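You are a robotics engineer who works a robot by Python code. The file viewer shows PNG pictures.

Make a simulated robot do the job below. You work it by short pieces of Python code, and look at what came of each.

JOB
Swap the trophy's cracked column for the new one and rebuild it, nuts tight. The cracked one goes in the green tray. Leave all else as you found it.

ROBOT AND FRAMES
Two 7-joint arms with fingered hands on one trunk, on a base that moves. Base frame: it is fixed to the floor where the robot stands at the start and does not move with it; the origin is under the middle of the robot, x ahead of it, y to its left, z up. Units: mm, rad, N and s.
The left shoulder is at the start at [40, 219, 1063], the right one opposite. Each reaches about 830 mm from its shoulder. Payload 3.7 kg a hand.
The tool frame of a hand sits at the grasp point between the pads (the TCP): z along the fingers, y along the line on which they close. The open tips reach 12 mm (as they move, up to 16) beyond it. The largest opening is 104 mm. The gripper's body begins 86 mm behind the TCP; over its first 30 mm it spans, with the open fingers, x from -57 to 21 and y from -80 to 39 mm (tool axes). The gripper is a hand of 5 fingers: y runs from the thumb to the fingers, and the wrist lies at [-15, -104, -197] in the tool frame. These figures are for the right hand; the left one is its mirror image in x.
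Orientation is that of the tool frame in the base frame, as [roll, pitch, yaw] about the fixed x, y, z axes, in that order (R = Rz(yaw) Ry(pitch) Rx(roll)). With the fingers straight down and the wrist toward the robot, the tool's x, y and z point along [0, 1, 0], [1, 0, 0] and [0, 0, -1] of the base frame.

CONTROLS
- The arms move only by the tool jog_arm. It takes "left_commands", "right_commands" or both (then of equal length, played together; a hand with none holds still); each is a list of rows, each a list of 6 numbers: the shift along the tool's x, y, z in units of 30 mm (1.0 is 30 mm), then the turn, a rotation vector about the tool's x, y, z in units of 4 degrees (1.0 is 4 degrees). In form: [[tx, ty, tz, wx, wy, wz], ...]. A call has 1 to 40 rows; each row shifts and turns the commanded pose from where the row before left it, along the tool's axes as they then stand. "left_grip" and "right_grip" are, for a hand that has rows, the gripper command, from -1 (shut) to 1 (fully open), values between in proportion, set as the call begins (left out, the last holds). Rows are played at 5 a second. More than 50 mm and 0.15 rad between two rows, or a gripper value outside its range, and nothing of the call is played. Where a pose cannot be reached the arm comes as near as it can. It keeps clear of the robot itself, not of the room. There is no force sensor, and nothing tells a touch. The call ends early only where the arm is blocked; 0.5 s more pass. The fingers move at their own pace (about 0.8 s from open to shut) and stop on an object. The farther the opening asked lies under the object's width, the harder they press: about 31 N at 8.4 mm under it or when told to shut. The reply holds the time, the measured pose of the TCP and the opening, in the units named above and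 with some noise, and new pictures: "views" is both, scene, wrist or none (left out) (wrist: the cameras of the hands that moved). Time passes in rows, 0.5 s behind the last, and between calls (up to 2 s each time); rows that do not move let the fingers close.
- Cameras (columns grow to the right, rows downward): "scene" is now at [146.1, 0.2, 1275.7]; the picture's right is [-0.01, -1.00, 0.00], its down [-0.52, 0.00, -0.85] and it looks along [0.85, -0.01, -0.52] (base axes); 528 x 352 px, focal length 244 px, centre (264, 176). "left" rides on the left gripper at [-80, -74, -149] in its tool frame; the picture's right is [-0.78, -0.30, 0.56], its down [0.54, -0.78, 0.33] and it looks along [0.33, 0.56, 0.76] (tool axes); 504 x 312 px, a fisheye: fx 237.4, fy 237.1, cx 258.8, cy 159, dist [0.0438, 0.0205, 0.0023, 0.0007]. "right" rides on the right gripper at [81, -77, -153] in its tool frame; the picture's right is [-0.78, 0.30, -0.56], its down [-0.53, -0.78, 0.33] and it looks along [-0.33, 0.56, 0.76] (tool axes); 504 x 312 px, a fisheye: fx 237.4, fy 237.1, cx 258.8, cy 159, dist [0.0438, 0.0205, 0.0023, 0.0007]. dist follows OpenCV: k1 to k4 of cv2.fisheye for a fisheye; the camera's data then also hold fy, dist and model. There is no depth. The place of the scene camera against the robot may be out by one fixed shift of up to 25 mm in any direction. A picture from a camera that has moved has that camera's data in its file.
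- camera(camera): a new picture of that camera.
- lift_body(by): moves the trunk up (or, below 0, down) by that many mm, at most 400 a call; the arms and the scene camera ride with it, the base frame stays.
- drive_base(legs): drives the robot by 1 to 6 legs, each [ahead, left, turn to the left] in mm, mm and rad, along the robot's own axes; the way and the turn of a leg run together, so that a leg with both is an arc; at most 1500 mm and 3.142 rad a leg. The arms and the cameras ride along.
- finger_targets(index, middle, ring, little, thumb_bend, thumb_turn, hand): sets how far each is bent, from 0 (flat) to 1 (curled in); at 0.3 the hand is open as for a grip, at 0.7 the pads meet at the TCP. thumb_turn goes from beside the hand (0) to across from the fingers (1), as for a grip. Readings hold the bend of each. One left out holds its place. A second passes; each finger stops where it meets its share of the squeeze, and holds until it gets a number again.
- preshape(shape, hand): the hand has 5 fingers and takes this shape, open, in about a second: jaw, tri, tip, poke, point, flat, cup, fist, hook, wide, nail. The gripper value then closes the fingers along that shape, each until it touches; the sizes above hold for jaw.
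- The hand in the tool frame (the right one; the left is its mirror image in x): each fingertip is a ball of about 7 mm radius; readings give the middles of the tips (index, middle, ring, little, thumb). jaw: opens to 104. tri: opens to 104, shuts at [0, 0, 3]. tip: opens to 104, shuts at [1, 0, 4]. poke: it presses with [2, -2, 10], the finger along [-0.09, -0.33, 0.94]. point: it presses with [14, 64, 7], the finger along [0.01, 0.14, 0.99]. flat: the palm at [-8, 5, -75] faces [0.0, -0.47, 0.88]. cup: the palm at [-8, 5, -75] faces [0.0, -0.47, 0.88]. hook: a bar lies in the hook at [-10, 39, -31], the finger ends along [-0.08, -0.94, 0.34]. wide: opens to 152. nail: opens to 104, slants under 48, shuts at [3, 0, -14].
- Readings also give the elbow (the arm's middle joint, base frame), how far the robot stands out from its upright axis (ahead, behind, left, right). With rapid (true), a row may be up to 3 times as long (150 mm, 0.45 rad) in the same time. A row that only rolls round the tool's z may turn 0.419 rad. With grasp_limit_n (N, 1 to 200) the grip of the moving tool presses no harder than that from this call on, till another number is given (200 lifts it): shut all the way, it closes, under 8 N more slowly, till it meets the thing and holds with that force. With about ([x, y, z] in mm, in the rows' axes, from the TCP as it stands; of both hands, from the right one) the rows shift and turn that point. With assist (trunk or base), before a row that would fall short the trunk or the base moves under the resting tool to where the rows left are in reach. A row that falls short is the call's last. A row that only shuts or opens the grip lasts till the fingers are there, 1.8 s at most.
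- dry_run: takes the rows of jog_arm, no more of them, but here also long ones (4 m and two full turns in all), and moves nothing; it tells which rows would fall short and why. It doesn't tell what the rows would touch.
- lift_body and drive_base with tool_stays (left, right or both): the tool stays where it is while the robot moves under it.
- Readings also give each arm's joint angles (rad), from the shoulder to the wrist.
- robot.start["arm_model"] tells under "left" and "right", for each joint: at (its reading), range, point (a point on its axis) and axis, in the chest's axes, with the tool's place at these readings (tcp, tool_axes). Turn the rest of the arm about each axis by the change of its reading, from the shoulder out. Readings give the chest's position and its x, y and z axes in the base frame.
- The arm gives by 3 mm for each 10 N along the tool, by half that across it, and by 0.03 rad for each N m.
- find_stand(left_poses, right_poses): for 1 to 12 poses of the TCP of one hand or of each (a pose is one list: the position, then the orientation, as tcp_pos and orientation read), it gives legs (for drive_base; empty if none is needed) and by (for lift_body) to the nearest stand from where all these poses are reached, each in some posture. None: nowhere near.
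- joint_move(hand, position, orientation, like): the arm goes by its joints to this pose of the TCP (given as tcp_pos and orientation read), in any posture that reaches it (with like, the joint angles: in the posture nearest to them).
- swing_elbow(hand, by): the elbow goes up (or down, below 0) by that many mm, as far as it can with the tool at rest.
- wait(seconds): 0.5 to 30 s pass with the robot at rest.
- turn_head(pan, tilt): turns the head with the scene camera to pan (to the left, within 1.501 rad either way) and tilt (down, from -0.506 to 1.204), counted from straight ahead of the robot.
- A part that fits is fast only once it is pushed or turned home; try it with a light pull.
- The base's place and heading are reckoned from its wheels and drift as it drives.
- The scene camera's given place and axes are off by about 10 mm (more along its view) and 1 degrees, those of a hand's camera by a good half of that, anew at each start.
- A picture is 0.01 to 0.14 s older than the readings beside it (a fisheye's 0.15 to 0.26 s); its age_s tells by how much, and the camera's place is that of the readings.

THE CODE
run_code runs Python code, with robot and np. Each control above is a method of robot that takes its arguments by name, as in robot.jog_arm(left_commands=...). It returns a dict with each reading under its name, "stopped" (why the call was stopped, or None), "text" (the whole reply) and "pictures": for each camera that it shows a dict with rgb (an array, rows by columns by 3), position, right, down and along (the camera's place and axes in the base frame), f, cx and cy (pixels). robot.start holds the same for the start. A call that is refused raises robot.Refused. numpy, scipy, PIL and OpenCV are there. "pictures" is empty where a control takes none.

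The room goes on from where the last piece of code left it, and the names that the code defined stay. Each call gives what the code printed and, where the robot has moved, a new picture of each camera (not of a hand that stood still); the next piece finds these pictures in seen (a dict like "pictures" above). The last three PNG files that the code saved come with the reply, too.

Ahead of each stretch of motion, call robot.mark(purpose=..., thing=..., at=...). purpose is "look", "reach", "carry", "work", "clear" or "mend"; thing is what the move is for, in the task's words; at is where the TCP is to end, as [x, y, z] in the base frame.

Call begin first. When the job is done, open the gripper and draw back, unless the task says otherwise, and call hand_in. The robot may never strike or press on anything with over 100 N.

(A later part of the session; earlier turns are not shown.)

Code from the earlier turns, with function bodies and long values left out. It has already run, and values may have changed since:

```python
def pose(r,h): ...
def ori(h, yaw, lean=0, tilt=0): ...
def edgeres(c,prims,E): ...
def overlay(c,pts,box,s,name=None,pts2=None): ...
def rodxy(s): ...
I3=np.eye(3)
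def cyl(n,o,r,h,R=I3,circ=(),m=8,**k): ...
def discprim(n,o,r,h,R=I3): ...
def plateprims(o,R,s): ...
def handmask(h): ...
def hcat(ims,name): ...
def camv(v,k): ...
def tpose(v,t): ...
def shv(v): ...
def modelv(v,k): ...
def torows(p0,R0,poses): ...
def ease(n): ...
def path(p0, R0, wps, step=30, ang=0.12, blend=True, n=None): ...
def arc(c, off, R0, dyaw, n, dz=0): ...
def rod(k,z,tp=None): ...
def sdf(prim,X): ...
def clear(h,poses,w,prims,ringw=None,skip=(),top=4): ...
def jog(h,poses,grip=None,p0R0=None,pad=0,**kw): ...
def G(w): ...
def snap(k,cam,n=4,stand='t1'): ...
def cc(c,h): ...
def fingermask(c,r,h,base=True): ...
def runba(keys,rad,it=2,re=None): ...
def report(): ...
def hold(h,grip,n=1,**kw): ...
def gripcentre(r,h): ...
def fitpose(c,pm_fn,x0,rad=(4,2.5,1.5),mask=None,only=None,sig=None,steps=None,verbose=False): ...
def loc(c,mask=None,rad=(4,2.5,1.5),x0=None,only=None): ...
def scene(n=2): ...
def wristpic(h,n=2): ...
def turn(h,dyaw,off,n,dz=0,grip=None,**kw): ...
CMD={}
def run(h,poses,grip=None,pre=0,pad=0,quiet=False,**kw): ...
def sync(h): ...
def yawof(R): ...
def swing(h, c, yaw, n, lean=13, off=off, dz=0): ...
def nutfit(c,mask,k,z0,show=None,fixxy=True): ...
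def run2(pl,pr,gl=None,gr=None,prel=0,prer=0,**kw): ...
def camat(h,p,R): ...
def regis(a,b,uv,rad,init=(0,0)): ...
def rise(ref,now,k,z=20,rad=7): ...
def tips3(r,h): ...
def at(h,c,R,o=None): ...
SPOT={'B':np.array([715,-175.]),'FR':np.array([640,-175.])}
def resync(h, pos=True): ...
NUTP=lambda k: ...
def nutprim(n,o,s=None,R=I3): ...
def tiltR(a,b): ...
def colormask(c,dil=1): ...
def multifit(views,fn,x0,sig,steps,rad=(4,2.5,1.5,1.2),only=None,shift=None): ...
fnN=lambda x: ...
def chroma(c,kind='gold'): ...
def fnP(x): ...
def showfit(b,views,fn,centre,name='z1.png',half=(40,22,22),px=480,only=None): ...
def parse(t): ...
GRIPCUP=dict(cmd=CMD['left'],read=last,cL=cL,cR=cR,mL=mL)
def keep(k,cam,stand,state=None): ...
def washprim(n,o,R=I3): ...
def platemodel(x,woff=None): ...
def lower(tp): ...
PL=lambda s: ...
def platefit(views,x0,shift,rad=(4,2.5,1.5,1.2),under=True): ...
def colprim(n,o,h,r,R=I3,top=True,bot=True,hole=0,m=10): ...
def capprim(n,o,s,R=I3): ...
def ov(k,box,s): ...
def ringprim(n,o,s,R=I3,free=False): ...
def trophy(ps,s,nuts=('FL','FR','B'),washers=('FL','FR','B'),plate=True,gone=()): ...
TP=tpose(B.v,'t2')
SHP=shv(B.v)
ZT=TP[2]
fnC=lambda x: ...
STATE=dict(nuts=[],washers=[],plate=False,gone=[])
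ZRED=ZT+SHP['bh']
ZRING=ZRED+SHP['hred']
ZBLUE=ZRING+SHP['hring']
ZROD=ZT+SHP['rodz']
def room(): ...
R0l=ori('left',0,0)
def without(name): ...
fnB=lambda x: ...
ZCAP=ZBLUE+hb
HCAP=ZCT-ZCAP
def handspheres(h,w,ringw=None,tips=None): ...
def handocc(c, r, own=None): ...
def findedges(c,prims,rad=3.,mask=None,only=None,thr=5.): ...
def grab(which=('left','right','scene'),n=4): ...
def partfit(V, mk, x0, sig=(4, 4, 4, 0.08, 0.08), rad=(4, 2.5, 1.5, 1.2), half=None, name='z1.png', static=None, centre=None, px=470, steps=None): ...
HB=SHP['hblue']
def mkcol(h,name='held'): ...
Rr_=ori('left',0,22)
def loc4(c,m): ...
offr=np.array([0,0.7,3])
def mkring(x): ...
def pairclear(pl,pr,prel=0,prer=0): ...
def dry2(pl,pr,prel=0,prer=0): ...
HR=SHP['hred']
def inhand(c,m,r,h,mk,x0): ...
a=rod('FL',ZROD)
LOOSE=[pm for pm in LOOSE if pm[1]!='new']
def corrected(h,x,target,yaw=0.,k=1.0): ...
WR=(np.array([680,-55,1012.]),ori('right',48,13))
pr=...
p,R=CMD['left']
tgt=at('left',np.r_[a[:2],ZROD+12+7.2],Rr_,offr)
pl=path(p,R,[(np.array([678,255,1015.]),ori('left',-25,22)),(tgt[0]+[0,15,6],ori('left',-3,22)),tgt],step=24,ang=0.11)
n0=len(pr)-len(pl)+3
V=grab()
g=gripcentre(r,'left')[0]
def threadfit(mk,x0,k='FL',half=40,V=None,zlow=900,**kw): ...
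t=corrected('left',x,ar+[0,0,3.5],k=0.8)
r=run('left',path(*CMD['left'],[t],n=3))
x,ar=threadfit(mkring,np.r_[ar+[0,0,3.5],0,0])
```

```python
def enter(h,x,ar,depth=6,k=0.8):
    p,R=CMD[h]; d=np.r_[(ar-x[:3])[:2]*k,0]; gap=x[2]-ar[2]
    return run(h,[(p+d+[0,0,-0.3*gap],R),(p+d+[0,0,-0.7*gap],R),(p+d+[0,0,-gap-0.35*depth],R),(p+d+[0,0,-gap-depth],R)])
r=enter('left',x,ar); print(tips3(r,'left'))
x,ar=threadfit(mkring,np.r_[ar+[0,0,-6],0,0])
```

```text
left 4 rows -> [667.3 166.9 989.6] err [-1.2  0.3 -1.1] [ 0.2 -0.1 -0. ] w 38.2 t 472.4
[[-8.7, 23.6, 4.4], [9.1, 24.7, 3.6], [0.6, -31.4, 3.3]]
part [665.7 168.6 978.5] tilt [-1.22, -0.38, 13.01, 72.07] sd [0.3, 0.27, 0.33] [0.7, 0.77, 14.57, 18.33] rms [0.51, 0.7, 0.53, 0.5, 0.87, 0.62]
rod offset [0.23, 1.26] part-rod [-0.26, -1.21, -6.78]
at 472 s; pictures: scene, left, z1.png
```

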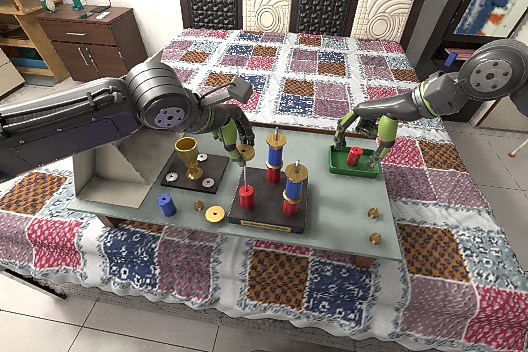

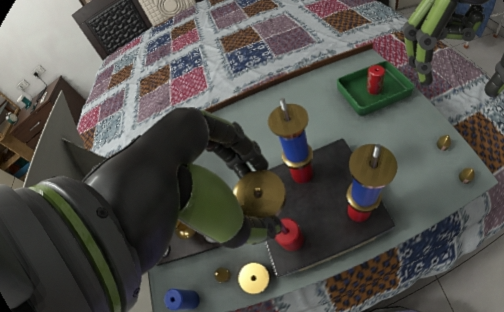

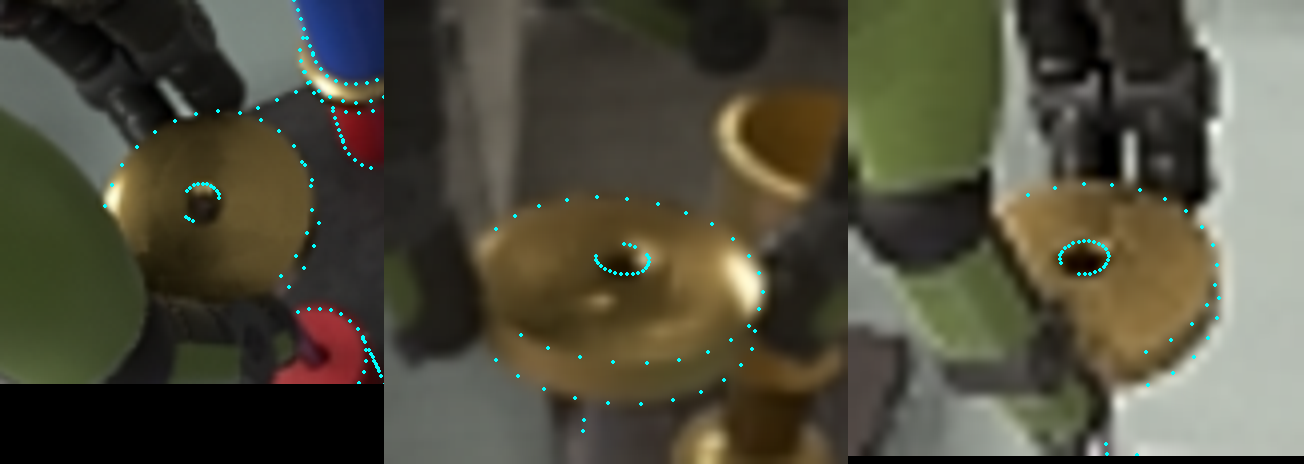

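```python
p,R=CMD['left']
pl=path(p,R,[(p+[0,0.5,-24],R)],step=8)[:-1]; pl+=path(*pl[-1],[(p+[0,0.5,-108],R)],step=18)[:-1]; pl+=path(*pl[-1],[(p+[0,0.5,-121.5],R)],step=7)
r=run('left',pl); print(tips3(r,'left'))
V=grab(); x,b=partfit(V,mkring,[a[0],a[1],ZRING,0,0],half=40); print(x[:3]-np.r_[a[:2],ZRING])
```

```text
left 13 rows -> [667.3 168.1 868.1] err [-1.2  1.  -1.1] [ 0.2 -0.1 -0. ] w 38.2 t 475.4
[[-8.7, 23.6, 4.4], [9.1, 24.7, 3.6], [0.6, -31.4, 3.3]]
part [666.3 168.8 858.3] tilt [-0.35, -1.03] sd [0.37, 0.26, 0.43] [0.99, 1.16] rms [0.35, 0.67, 0.43, 0.57, 0.59, 0.62]
[0.5 0.3 0.9]
at 475 s; pictures: scene, left, z1.png
```

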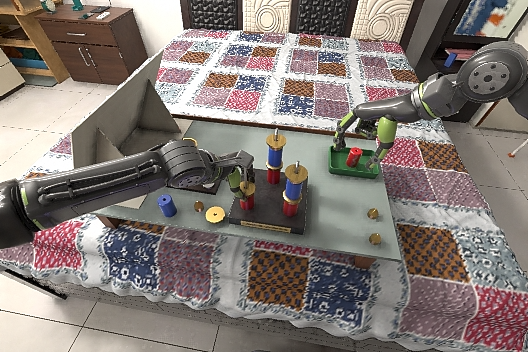

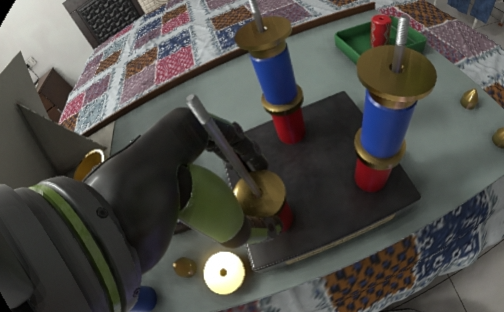

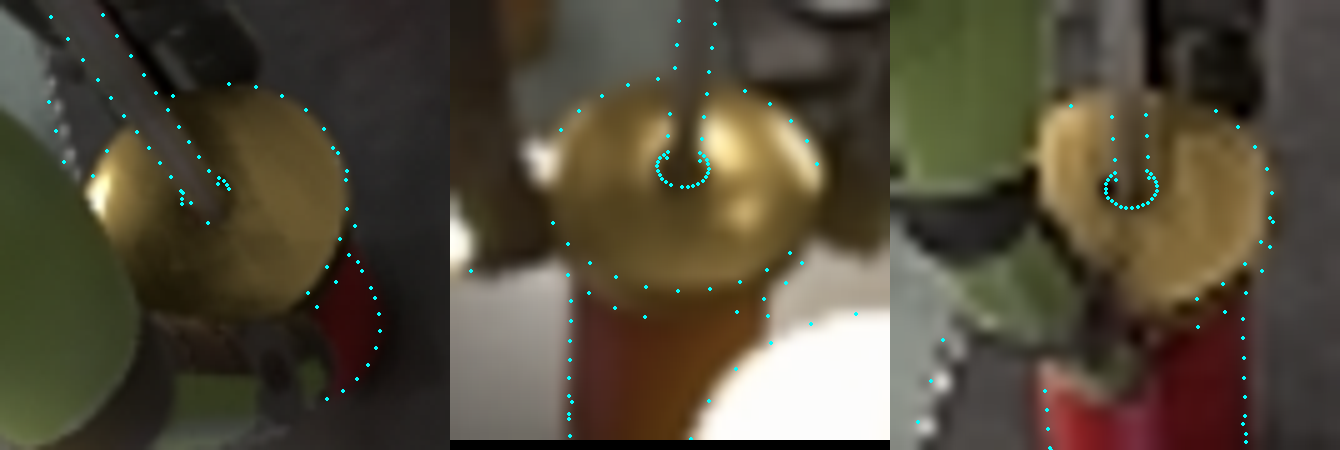

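```python
STATE['gone']=['cap','blue']; resync('left'); p,R=CMD['left']; cb=np.r_[SPOT['blue'],ZT+HB-11]
wps=[(p+[0,3,24],R),(p+[-5,60,45],R),(np.array([640,320,895.]),ori('left',0,8)),at('left',cb+[0,0,40],R0l)]
pl=[(p+[0,0,-0.8],R)]*2+path(p,R,wps,step=28); print(len(pl),clear('left',pl[2:],64,room(),0))
robot.mark(purpose='reach',thing='blue column',at=(cb+[0,0,3]).tolist())
r=run('left',pl,G(64)); resync('left')
V=grab(('left','scene'))
b=multifit([V['left']],lambda x:[colprim('new',x[:3],HB,17.4,hole=4.2)],np.r_[SPOT['blue'],ZT-1],[4,4,1.0],0.05); xn=b.v['x']; print(xn,b.sd['x'],b.rms)
overlay(V['left'][0],findedges(V['left'][0],[colprim('new',xn,HB,17.4,hole=4.2)],1.5,V['left'][1])['shown'],(200,130,360,290),4,'z1.png')
```

```text
13 [(10.0, 'ringFL', 0, [-0.0, -39.0, 2.0]), (11.4, 'rodFL', 0, [-9.0, -5.0, -98.0]), (21.7, 'redFL', 0, [-0.0, -39.0, 2.0]), (28.7, 'tblue', 10, [-9.0, 39.0, 4.0])]
left 13 rows -> [627.5 380.8 858.5] err [ 0.1  2.2 -1.1] [-0.1 -0.1 -0. ] w 64.4 t 479.2
[627.2 380.4 767.1] [0.4 0.4 0.8] [0.57]
at 479 s; pictures: scene, left, z1.png
```

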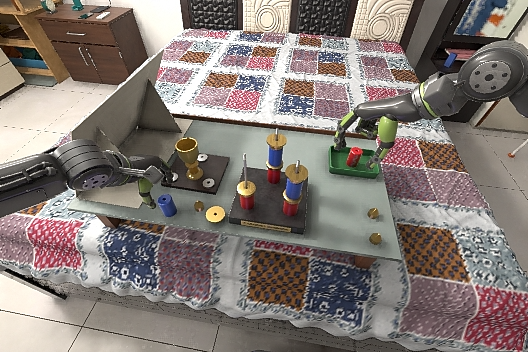

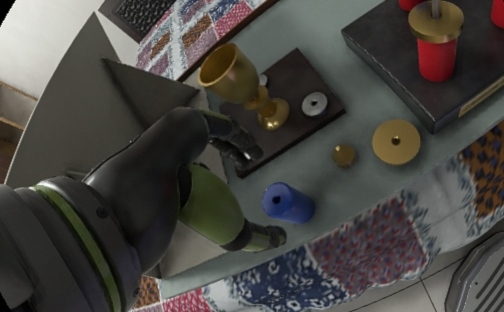

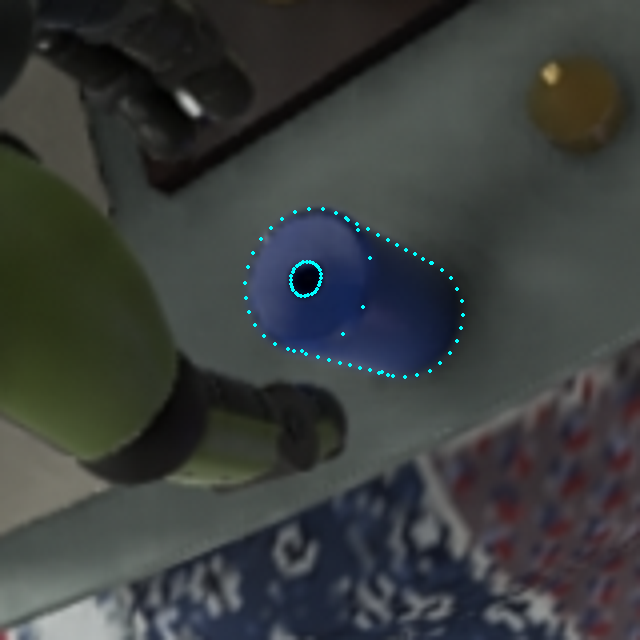

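```python
offL=np.array([0,-1.2,3]); cb=np.r_[xn[:2],ZT+HB-11]
r=run('left',path(*CMD['left'],[at('left',cb,R0l,offL)],step=13))
r=hold('left',-1,grasp_limit_n=8); print(gripcentre(r,'left')); hz=pose(r,'left')[0][2]-ZT
LOOSE=[pm for pm in LOOSE if pm[1]!='tblue']
robot.mark(purpose='carry',thing='blue column back onto the rod',at=np.r_[a[:2],925].tolist())
p,R=CMD['left']; tgt=at('left',np.r_[a[:2],ZROD+11+hz-3],R0l,offL)
pl=path(p,R,[(p+[0,0,40],R),(np.array([640,330,990.]),R),(tgt[0]+[-5,45,8],R),tgt],step=32); print(len(pl),clear('left',pl,35,room(),0))
r=run('left',pl); resync('left'); print(tips3(r,'left'))
g=gripcentre(r,'left')[0]; x,ar=threadfit(mkcol(HB),[g[0],g[1],ZROD+11,0,0],half=60)
```

```text
left 4 rows -> [627.9 380.  819.1] err [-0.5 -0.4 -0.5] [-0.2  0.1 -0. ] w 64.4 t 480.3
left grip -> 29.0 [628.1 379.9 819.6] [[-9.0, 20.3, 3.8], [9.4, 17.7, 3.1], [-0.3, -26.7, 2.6]] t 482.0
(array([625.2, 377. ]), np.float64(16.966668531148006), array([815.8, 816.5, 817. ]))
13 [(56.3, 'rodFL', 12, [-0.0, -24.0, 2.0]), (56.5, 'table', 0, [-9.0, 24.0, 4.0]), (57.6, 'easel', 0, [46.0, 24.0, -92.0]), (63.0, 'tnutFL', 0, [-9.0, 24.0, 4.0])]
left 13 rows -> [ 667.3  169.  1046. ] err [ 0.4  0.4 -1.7] [-0.1  0.2  0.1] w 26.0 t 485.1
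[[-8.2, 20.1, 3.9], [9.1, 18.0, 5.1], [-0.1, -25.5, 3.1]]
part [665.8 165.2 994.1] tilt [-1.52, -0.31, 5.85, 18.48] sd [0.26, 0.26, 0.4] [0.27, 0.3, 12.67, 14.05] rms [0.87, 0.73, 0.62, 0.55, 0.45, 0.63]
rod offset [0.1, 0.32] part-rod [-0.07, -3.65, 8.81]
at 485 s; pictures: scene, left, z1.png
```

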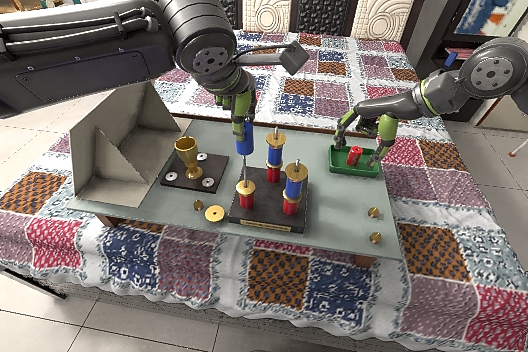

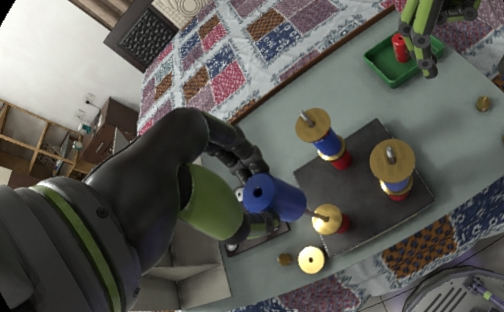

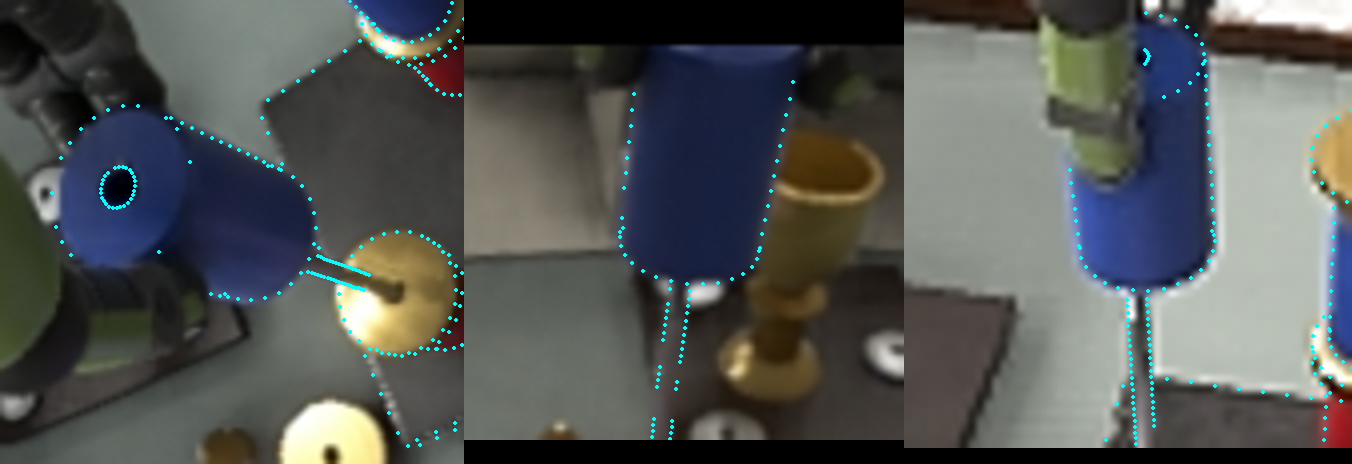

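```python
t=corrected('left',x,ar+[0,-0.5,3.8],k=0.9); r=run('left',path(*CMD['left'],[t],n=3))
x,ar=threadfit(mkcol(HB),np.r_[ar+[0,0,3.5],0,0],half=60)
```

```text
left 3 rows -> [ 669.2  168.6 1041.7] err [ 1.6 -2.3  0.6] [-0.1  0.1 -0.1] w 26.0 t 485.9
part [665.8 167.1 990.3] tilt [0.06, 0.07, -6.78, -0.21] sd [0.24, 0.25, 0.38] [0.26, 0.29, 12.6, 14.39] rms [0.62, 0.69, 0.61, 0.52, 0.43, 0.64]
rod offset [-0.12, -0.0] part-rod [0.14, -1.44, 4.95]
at 486 s; pictures: scene, left, z1.png
```

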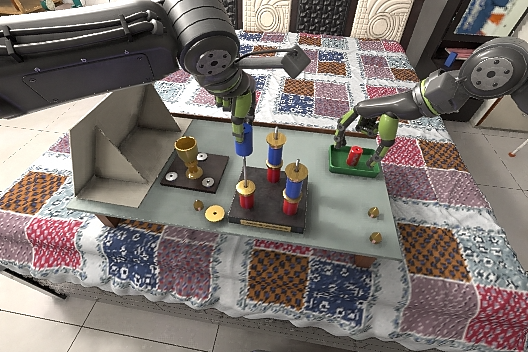

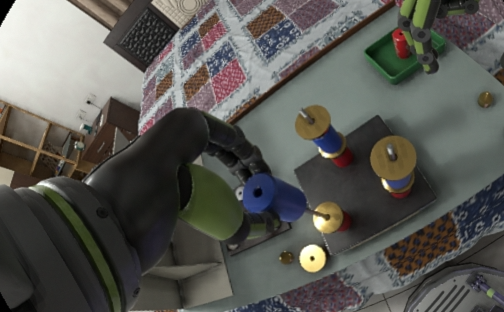

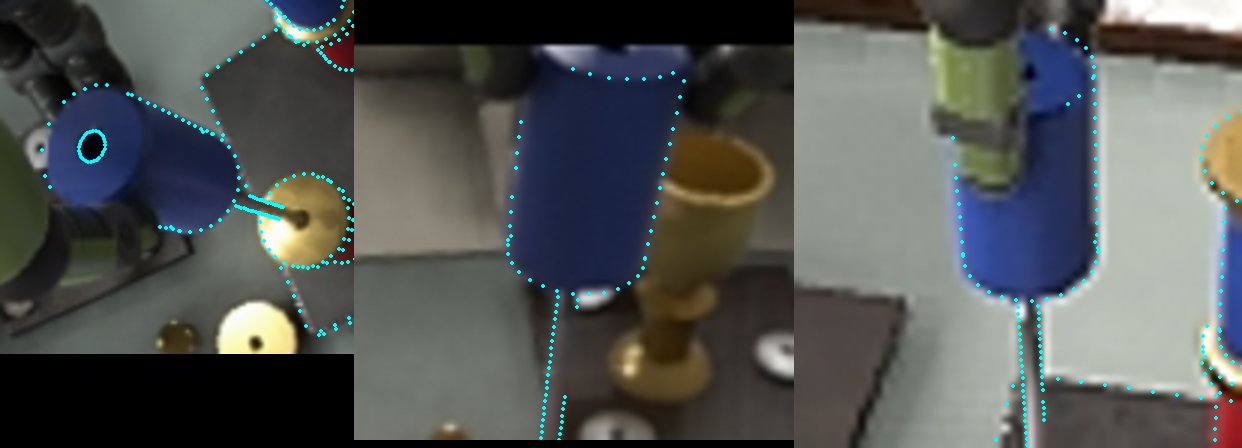

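```python
r=enter('left',x,ar,k=1.0); print(tips3(r,'left'))
x,ar=threadfit(mkcol(HB),np.r_[ar+[0,0,-6],0,0],half=60)
```

```text
left 4 rows -> [ 669.   170.  1032.3] err [ 1.5 -2.4  2.2] [-0.1  0.1 -0.2] w 26.0 t 487.0
[[-8.2, 20.1, 3.9], [9.1, 18.0, 5.1], [-0.1, -25.5, 3.1]]
part [666.4 168.7 978.2] tilt [-0.17, 0.01, 8.7, 25.47] sd [0.24, 0.25, 0.35] [0.26, 0.24, 14.0, 15.12] rms [0.39, 0.73, 0.61, 0.56, 0.47, 0.63]
rod offset [0.15, 0.44] part-rod [0.48, -0.26, -7.15]
at 487 s; pictures: scene, left, z1.png
```

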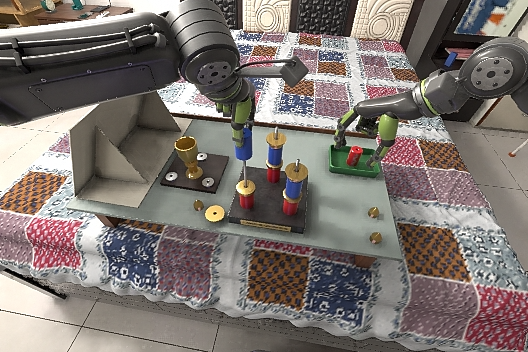

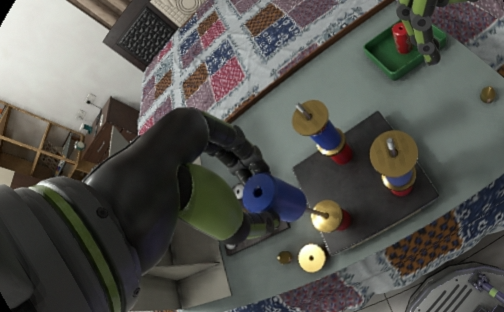

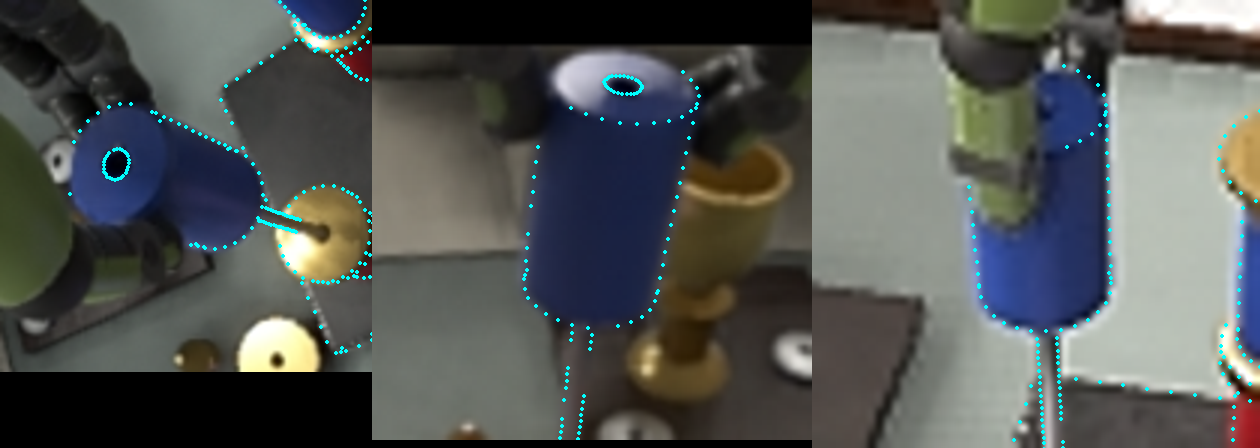

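```python
def slide(h,dz,dxy=(0,0)):
    p,R=CMD[h]; d=np.r_[dxy,0]
    pl=path(p,R,[(p+d+[0,0,-min(24,dz*0.4)],R)],step=8)[:-1]; pl+=path(*pl[-1],[(p+d+[0,0,-dz+13],R)],step=18)[:-1]; pl+=path(*pl[-1],[(p+d+[0,0,-dz],R)],step=7)
    return run(h,pl)
r=slide('left',x[2]-ZBLUE,(-0.4,0.2)); print(tips3(r,'left'))
V=grab(); x,b=partfit(V,mkcol(HB),[a[0],a[1],ZBLUE,0,0],half=60,centre=np.r_[a[:2],905]); print(x[:3]-np.r_[a[:2],ZBLUE])
```

```text
left 11 rows -> [668.2 170.8 926.5] err [ 1.1 -1.8  1.9] [-0.1  0.1 -0.1] w 26.0 t 489.7
[[-8.5, 19.2, 3.4], [9.1, 18.0, 5.1], [-0.1, -25.5, 3.1]]
part [665.2 168.8 872.7] tilt [-0.05, 0.56] sd [0.26, 0.26, 0.43] [0.31, 0.29] rms [0.56, 0.82, 0.91, 0.56, 0.66, 0.57]
[-0.6  0.2  0. ]
at 490 s; pictures: scene, left, z1.png
```

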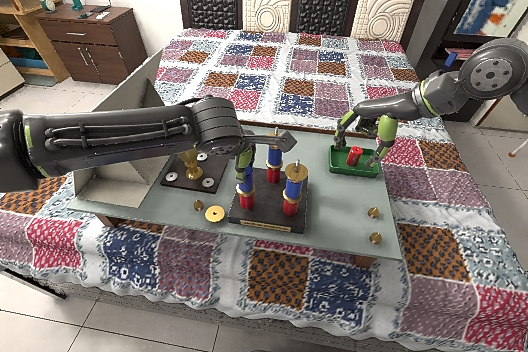

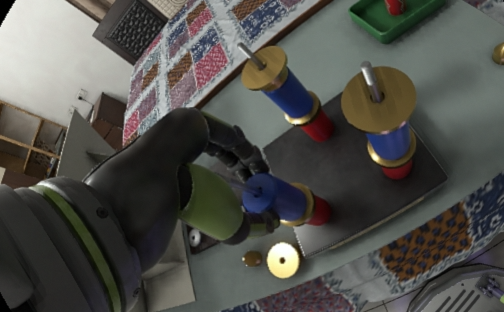

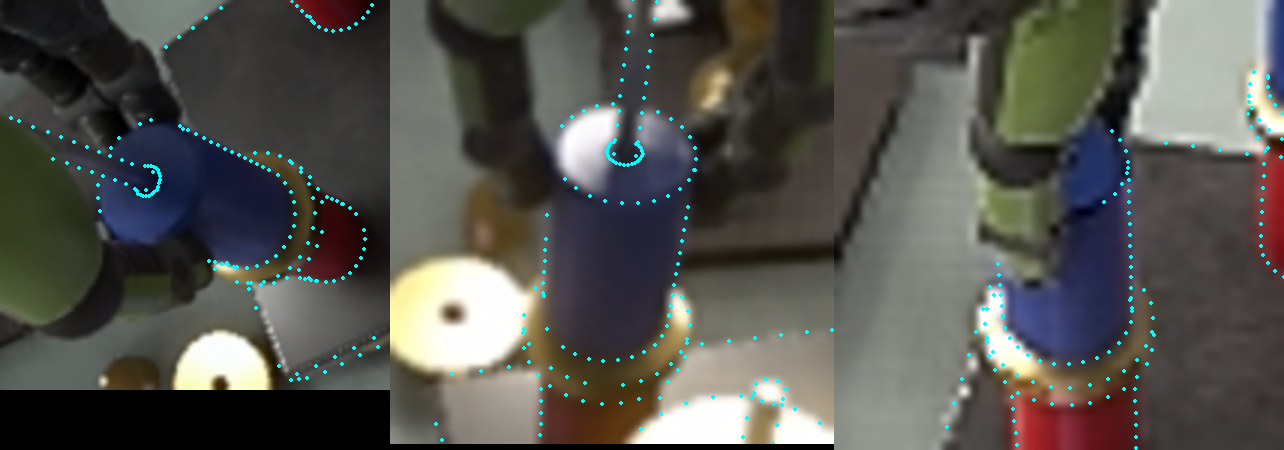

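```python
STATE['gone']=['cap']; resync('left'); p,R=CMD['left']; ck=np.r_[SPOT['cap'],ZT+HCAP-7]
wps=[(p+[0,2,26],R),(p+[-12,55,32],R0l),at('left',ck+[2,0,120],R0l,offL),at('left',ck+[0,0,38],R0l,offL)]
pl=[(p,R)]*2+path(p,R,wps,step=28); print(len(pl),clear('left',pl[2:],72,room(),0))
robot.mark(purpose='reach',thing='gold cap',at=(ck+[0,0,3]).tolist())
r=run('left',pl,G(72)); resync('left')
V=grab(('left','scene')); loc4(*V['left'])
b=multifit([V['left']],lambda x:[capprim('new',x[:3],SHP)],np.r_[SPOT['cap'],ZT-1],[4,4,1.0],0.05); xn=b.v['x']; print(xn,b.sd['x'],b.rms)
overlay(V['left'][0],findedges(V['left'][0],[capprim('new',xn,SHP)],1.5,V['left'][1])['shown'],(200,130,360,290),4,'z1.png')
```

```text
12 [(17.0, 'blueFL', 0, [-0.0, -43.0, 2.0]), (20.2, 'rodFL', 0, [27.0, 3.0, -52.0]), (25.5, 'base', 9, [-9.0, 43.0, 4.0]), (28.6, 'tcap', 9, [-0.0, -43.0, 2.0])]
left 12 rows -> [632.1 246.4 821.8] err [-0.4 -0.4  0.8] [-0.1 -0.1 -0.1] w 70.7 t 493.4
trophy [698.3 111.1 767. ] -0.57 [0.16, 0.08, 0.19] 0.61 240
[631.5 247.6 765.9] [0.4 0.4 0.8] [0.79]
at 493 s; pictures: scene, left, z1.png
```

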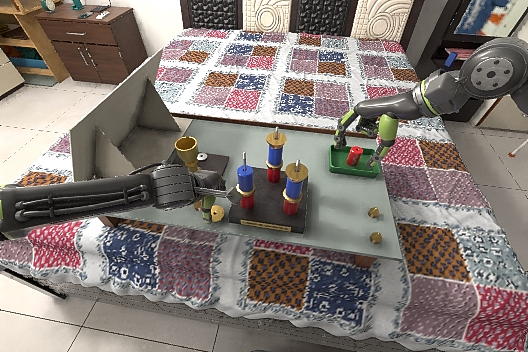

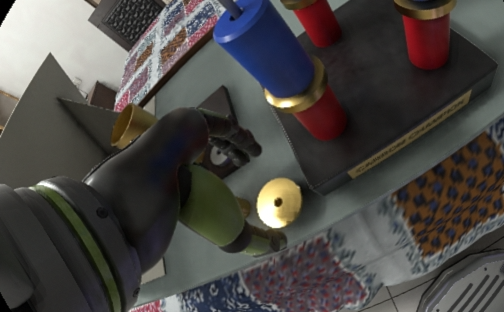

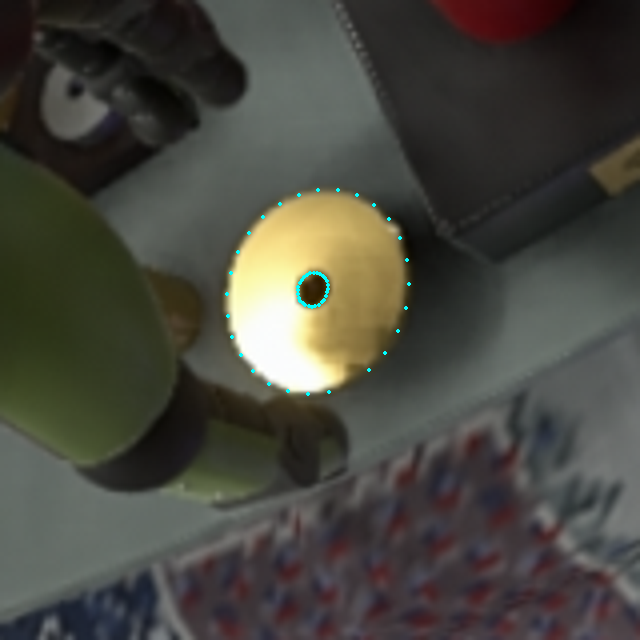

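```python
ck=np.r_[xn[:2],766.5+HCAP-7]; offK=np.array([0,-1.0,3])
pl=path(*CMD['left'],[at('left',ck,R0l,offK)],step=13); print(clear('left',pl,72,room(),0,skip=['tcap']))
r=run('left',pl)
r=hold('left',-1,grasp_limit_n=7); print(gripcentre(r,'left')); hz=pose(r,'left')[0][2]-766.5
LOOSE=[pm for pm in LOOSE if pm[1]!='tcap']
robot.mark(purpose='carry',thing='gold cap back onto the rod',at=np.r_[a[:2],947].tolist())
p,R=CMD['left']; tgt=at('left',np.r_[a[:2],ZROD+11+hz-3],R0l,offK)
pl=path(p,R,[(p+[0,0,60],R),(np.array([638,245,975.]),R),(tgt[0]+[-8,35,8],R),tgt],step=32); print(len(pl),clear('left',pl,45,room(),0))
r=run('left',pl); resync('left'); print(tips3(r,'left'))
def mkcap(x):
    pm=capprim('held',x[:3],SHP,tiltR(x[3],x[4])); pm[5]['circ']=pm[5]['circ']+[(0.3,CAPB)]; pm[4][0,1]=CAPB; pm[4][1,1]=CAPB+0.5; return [pm]
CAPB=17.0
g=gripcentre(r,'left')[0]; x,ar=threadfit(mkcap,[g[0],g[1],ZROD+11,0,0],half=45)
```

```text
[(2.6, 'table', 3, [-9.0, 43.0, 4.0]), (16.6, 'tnutFL', 3, [42.0, 22.0, -42.0]), (18.8, 'base', 3, [-9.0, 47.0, -21.0]), (27.7, 'tplate', 3, [9.0, 48.0, -13.0])]
left 4 rows -> [631.6 248.  780.3] err [-0.9  0.4 -1. ] [-0.1  0.  -0.1] w 70.7 t 494.5
left grip -> 40.6 [631.6 248.  780.4] [[-8.6, 25.4, 4.3], [9.6, 27.4, 4.0], [0.9, -31.1, 3.3]] t 496.4
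(array([630. , 251.6]), np.float64(22.620557598977463), array([776.1, 776.4, 777. ]))
11 [(18.0, 'table', 0, [-9.0, 30.0, 4.0]), (20.3, 'base', 0, [-9.0, 33.0, -5.0]), (27.2, 'rodFL', 10, [-0.0, -30.0, 2.0]), (30.3, 'tnutFL', 0, [42.0, 22.0, -42.0])]
left 11 rows -> [ 667.8  167.8 1011.2] err [ 1.1 -0.8  1. ] [-0.1  0.   0. ] w 41.6 t 499.1
[[-8.9, 26.2, 5.2], [9.6, 27.4, 4.0], [-1.0, -30.0, 3.2]]
part [667.2 171.4 995.5] tilt [1.5, -0.5, 0.36, -29.5] sd [0.31, 0.34, 0.34] [0.59, 0.66, 12.75, 14.3] rms [0.6, 0.79, 0.7, 0.6, 0.63, 0.66]
rod offset [0.01, -0.51] part-rod [1.42, 3.4, 10.21]
at 499 s; pictures: scene, left, z1.png
```

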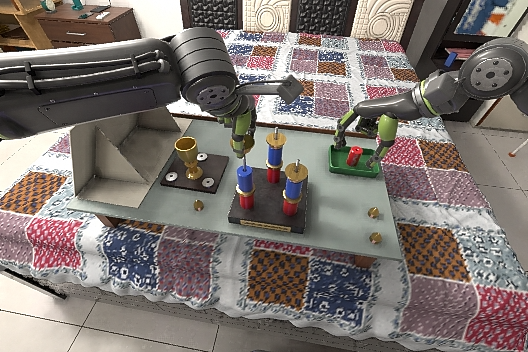

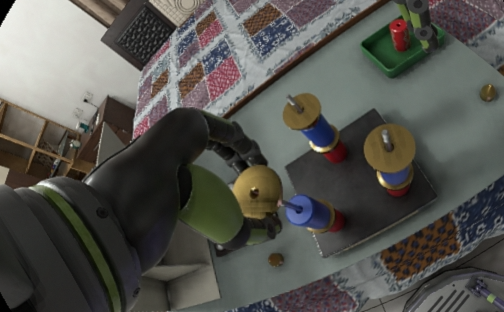

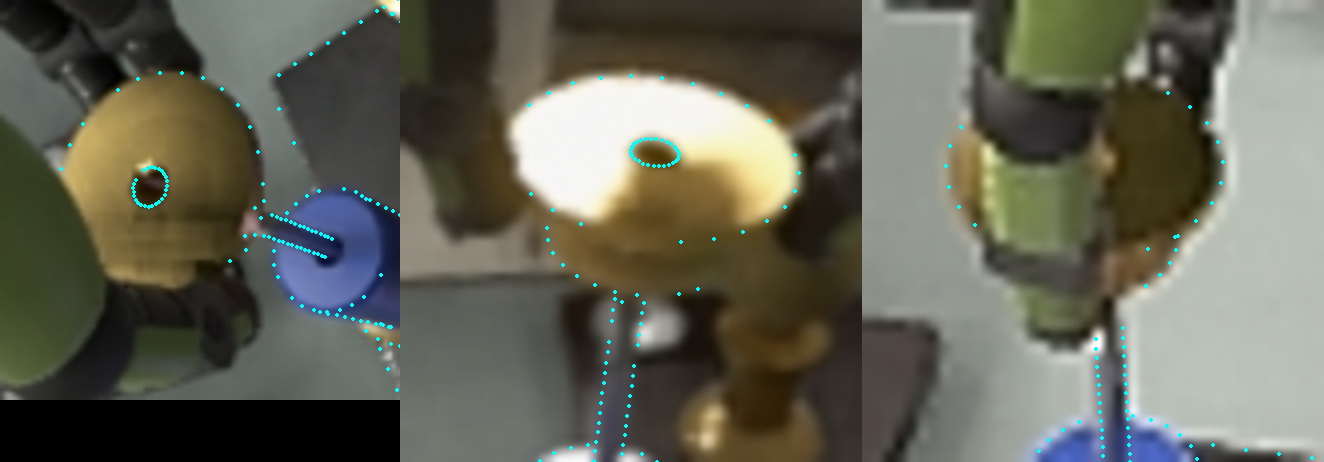

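```python
t=corrected('left',x,ar+[0,0.3,4],k=0.7); r=run('left',path(*CMD['left'],[t],n=3))
x,ar=threadfit(mkcap,np.r_[ar+[0,0,4],0,0],half=45)
```

```text
left 3 rows -> [ 667.3  165.3 1003.3] err [ 0.8  0.3 -1.7] [ 0.   0.1 -0.1] w 41.6 t 500.2
part [665.7 168.2 988.6] tilt [-0.3, 0.03, -30.96, -45.42] sd [0.3, 0.34, 0.34] [0.59, 0.59, 13.93, 15.82] rms [0.63, 0.8, 0.55, 0.51, 0.82, 0.61]
rod offset [-0.54, -0.79] part-rod [0.5, 0.47, 3.29]
at 500 s; pictures: scene, left, z1.png
```

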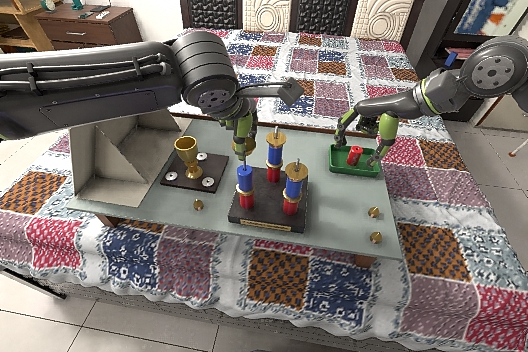

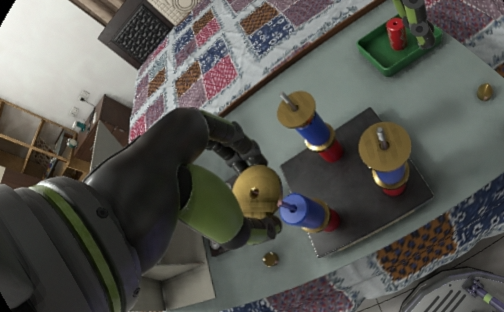

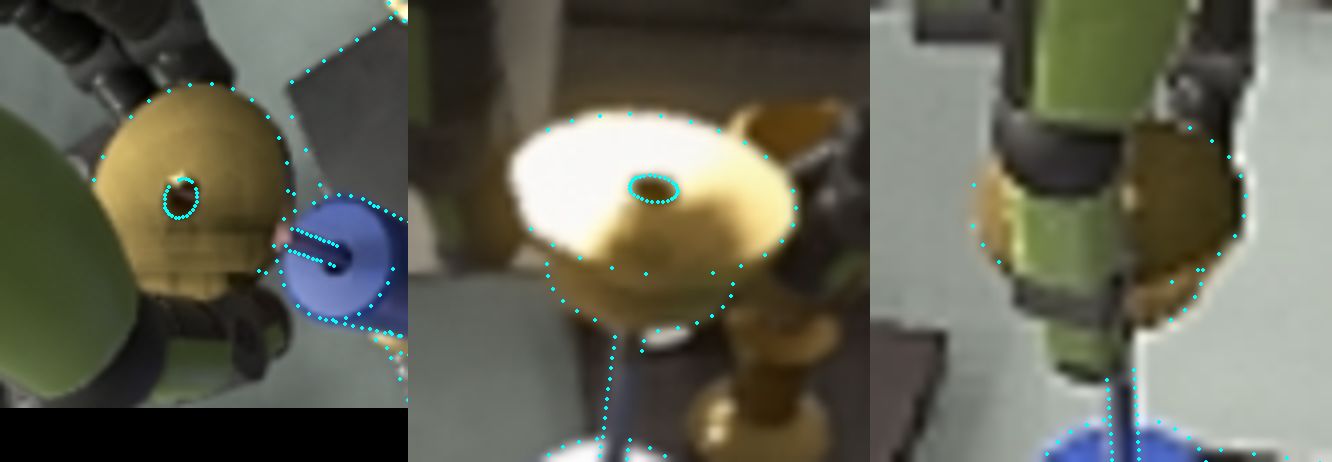

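```python
r=enter('left',x,ar,k=0.4); print(tips3(r,'left'))
x,ar=threadfit(mkcap,np.r_[ar+[0,0,-6],0,0],half=45,name='z2.png')
if x[2]-ZROD<-4 and np.hypot(*x[3:5])<0.04:
    r=slide('left',x[2]-ZCAP); print(tips3(r,'left'))
    V=grab(); x,b=partfit(V,mkcap,[a[0],a[1],ZCAP,0,0],half=45,centre=np.r_[a[:2],945]); print(x[:3]-np.r_[a[:2],ZCAP])
```

```text
left 4 rows -> [666.6 166.2 994.1] err [ 0.3  1.4 -1.7] [0.  0.1 0.1] w 41.6 t 501.5
[[-8.9, 26.2, 5.2], [9.6, 27.4, 4.0], [-1.0, -30.7, 3.2]]
part [665.8 168.1 979.1] tilt [-0.76, -0.54, 1.22, -25.94] sd [0.32, 0.34, 0.35] [0.63, 0.7, 15.82, 17.54] rms [0.71, 0.76, 0.41, 0.53, 0.57, 0.62]
rod offset [0.02, -0.45] part-rod [0.05, 0.03, -6.22]
left 8 rows -> [666.4 165.3 945.7] err [ 0.1  0.5 -3. ] [ 0.   0.1 -0.1] w 41.2 t 503.5
[[-8.9, 26.2, 5.2], [9.6, 27.4, 4.0], [-0.3, -30.4, 3.2]]
part [665.6 168.2 932.9] tilt [1.56, -1.42] sd [0.31, 0.37, 0.39] [0.77, 0.76] rms [0.69, 0.84, 0.37, 0.55, 0.62, 0.57]
[-0.1 -0.4  0.9]
at 504 s; pictures: scene, left, z2.png, z1.png
```

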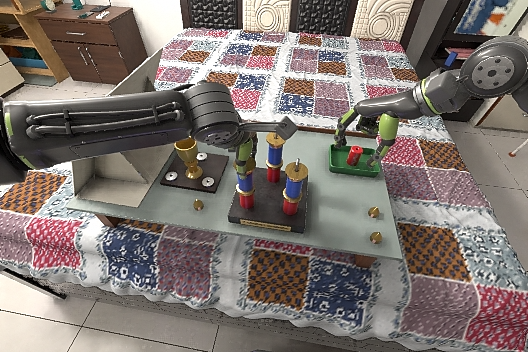

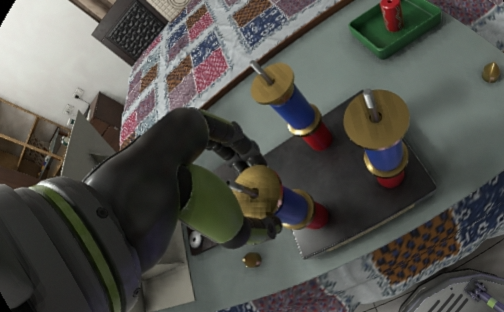

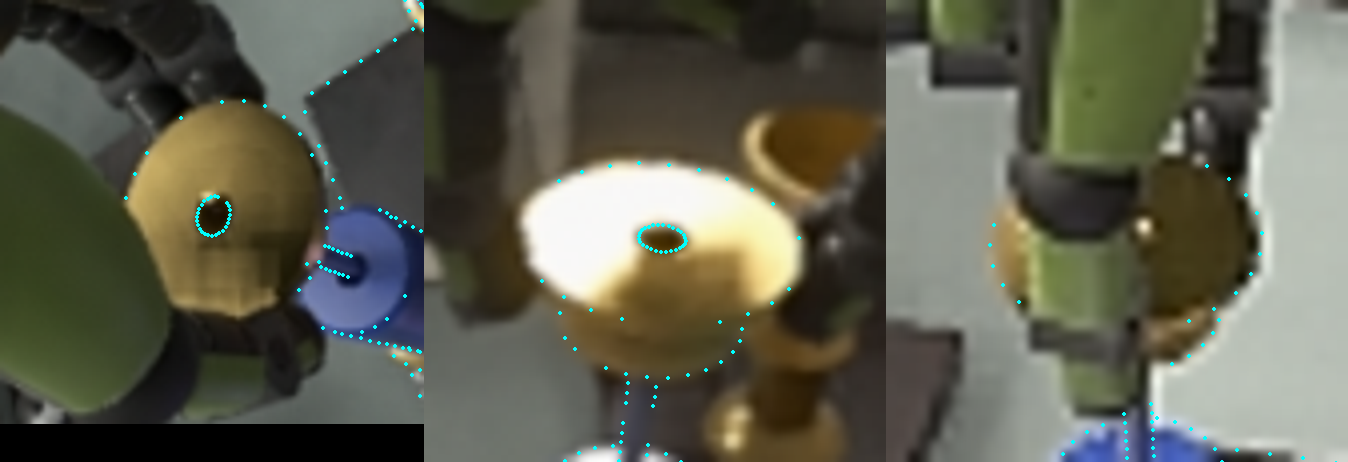

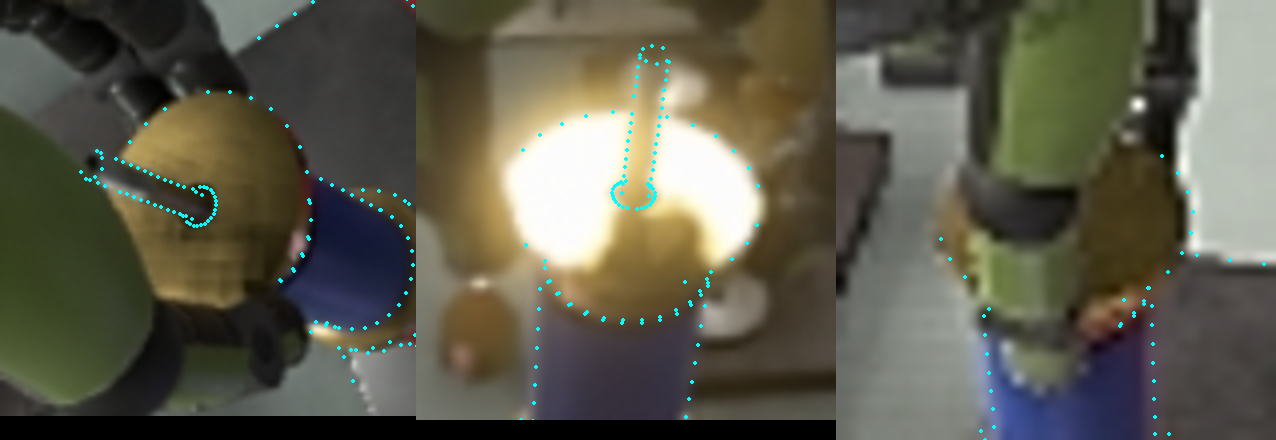

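```python
STATE['gone']=[]; resync('left'); p,R=CMD['left']; cu=np.array([768.5,355.6,777.8+SHP['cupz']-SHP['pz']])
wps=[(p+[0,2,22],R),(p+[15,65,28],R0l),at('left',cu+[-8,-20,50],R0l,offL),at('left',cu+[0,0,28],R0l,offL)]
pl=[(p+[0,0,-0.6],R)]*2+path(p,R,wps,step=28); print(len(pl),clear('left',pl[2:],80,room(),0))
robot.mark(purpose='reach',thing='cup on the top plate',at=(cu+[0,0,-19]).tolist())
r=run('left',pl,G(80)); resync('left')
V=grab(); loc4(*V['right']); loc(*V['scene'])
b,fn=platefit([V['left']],[768.5,355.6,778,0,0,np.radians(-1)],None); XD=b.v['x'].copy()
def washfit(c,m,xp,under=True):
    ks=('FL','FR','B'); low=lower(TP) if under else []
    fn=lambda w:platemodel(xp,{k:w[2*i:2*i+2] for i,k in enumerate(ks)})+low
    b=multifit([(c,m)],fn,np.zeros(6),2,0.05,rad=(2.5,1.5,1.2),only=lambda s:s[:4]=='wash'); print('washers FL,FR,B',b.v['x'].round(2).reshape(3,2).tolist(),b.sd['x'].round(2).tolist()); return b.v['x']
washfit(*V['left'],XD)
b,fn=platefit([(GRIPCUP['cL'],GRIPCUP['mL'])],[700,111,961,0,0,TP[3]],None); washfit(GRIPCUP['cL'],GRIPCUP['mL'],b.v['x'])
hcat([overlay(V['left'][0],findedges(V['left'][0],platemodel(XD),1.5,V['left'][1])['shown'],(220,110,420,290),4),overlay(V['right'][0],None,(130,10,290,200),4)],'z1.png')
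```

```text
13 [(14.9, 'capFL', 0, [-0.0, -47.0, 2.0]), (24.7, 'rodFL', 0, [27.0, 12.0, -47.0]), (25.0, 'tcup', 10, [-0.0, -47.0, 2.0]), (31.1, 'blueFL', 0, [-0.0, -47.0, 2.0])]
left 13 rows -> [768.  356.9 930.9] err [-1.7  1.3  2.7] [ 0.2 -0.3  0.4] w 81.8 t 507.5
trophy [697.4 110.8 768.9] -0.22 [0.13, 0.22, 0.31] 0.53 579
trophy [696.8 111.7] yaw -0.46 sd [0.18, 0.12] 0.6 591
plate [769.5 356.5 776.6] tilt/yaw [0.15, -0.61, -1.43] sd [0.15, 0.15, 0.36] [0.1, 0.08, 0.11] [0.43] [array([0., 0., 0.])]
washers FL,FR,B [[0.32, 0.54], [-0.12, -0.16], [0.28, -0.56]] [0.3, 0.31, 0.22, 0.22, 0.36, 0.36]
plate [701.1 111.2 959.4] tilt/yaw [-0.12, -0.11, -0.43] sd [0.13, 0.12, 0.32] [0.12, 0.1, 0.09] [0.4] [array([0., 0., 0.])]
washers FL,FR,B [[-0.01, 0.26], [0.33, -0.06], [-0.05, -0.56]] [0.29, 0.26, 0.18, 0.18, 0.32, 0.32]
at 508 s; pictures: scene, left, z1.png
```

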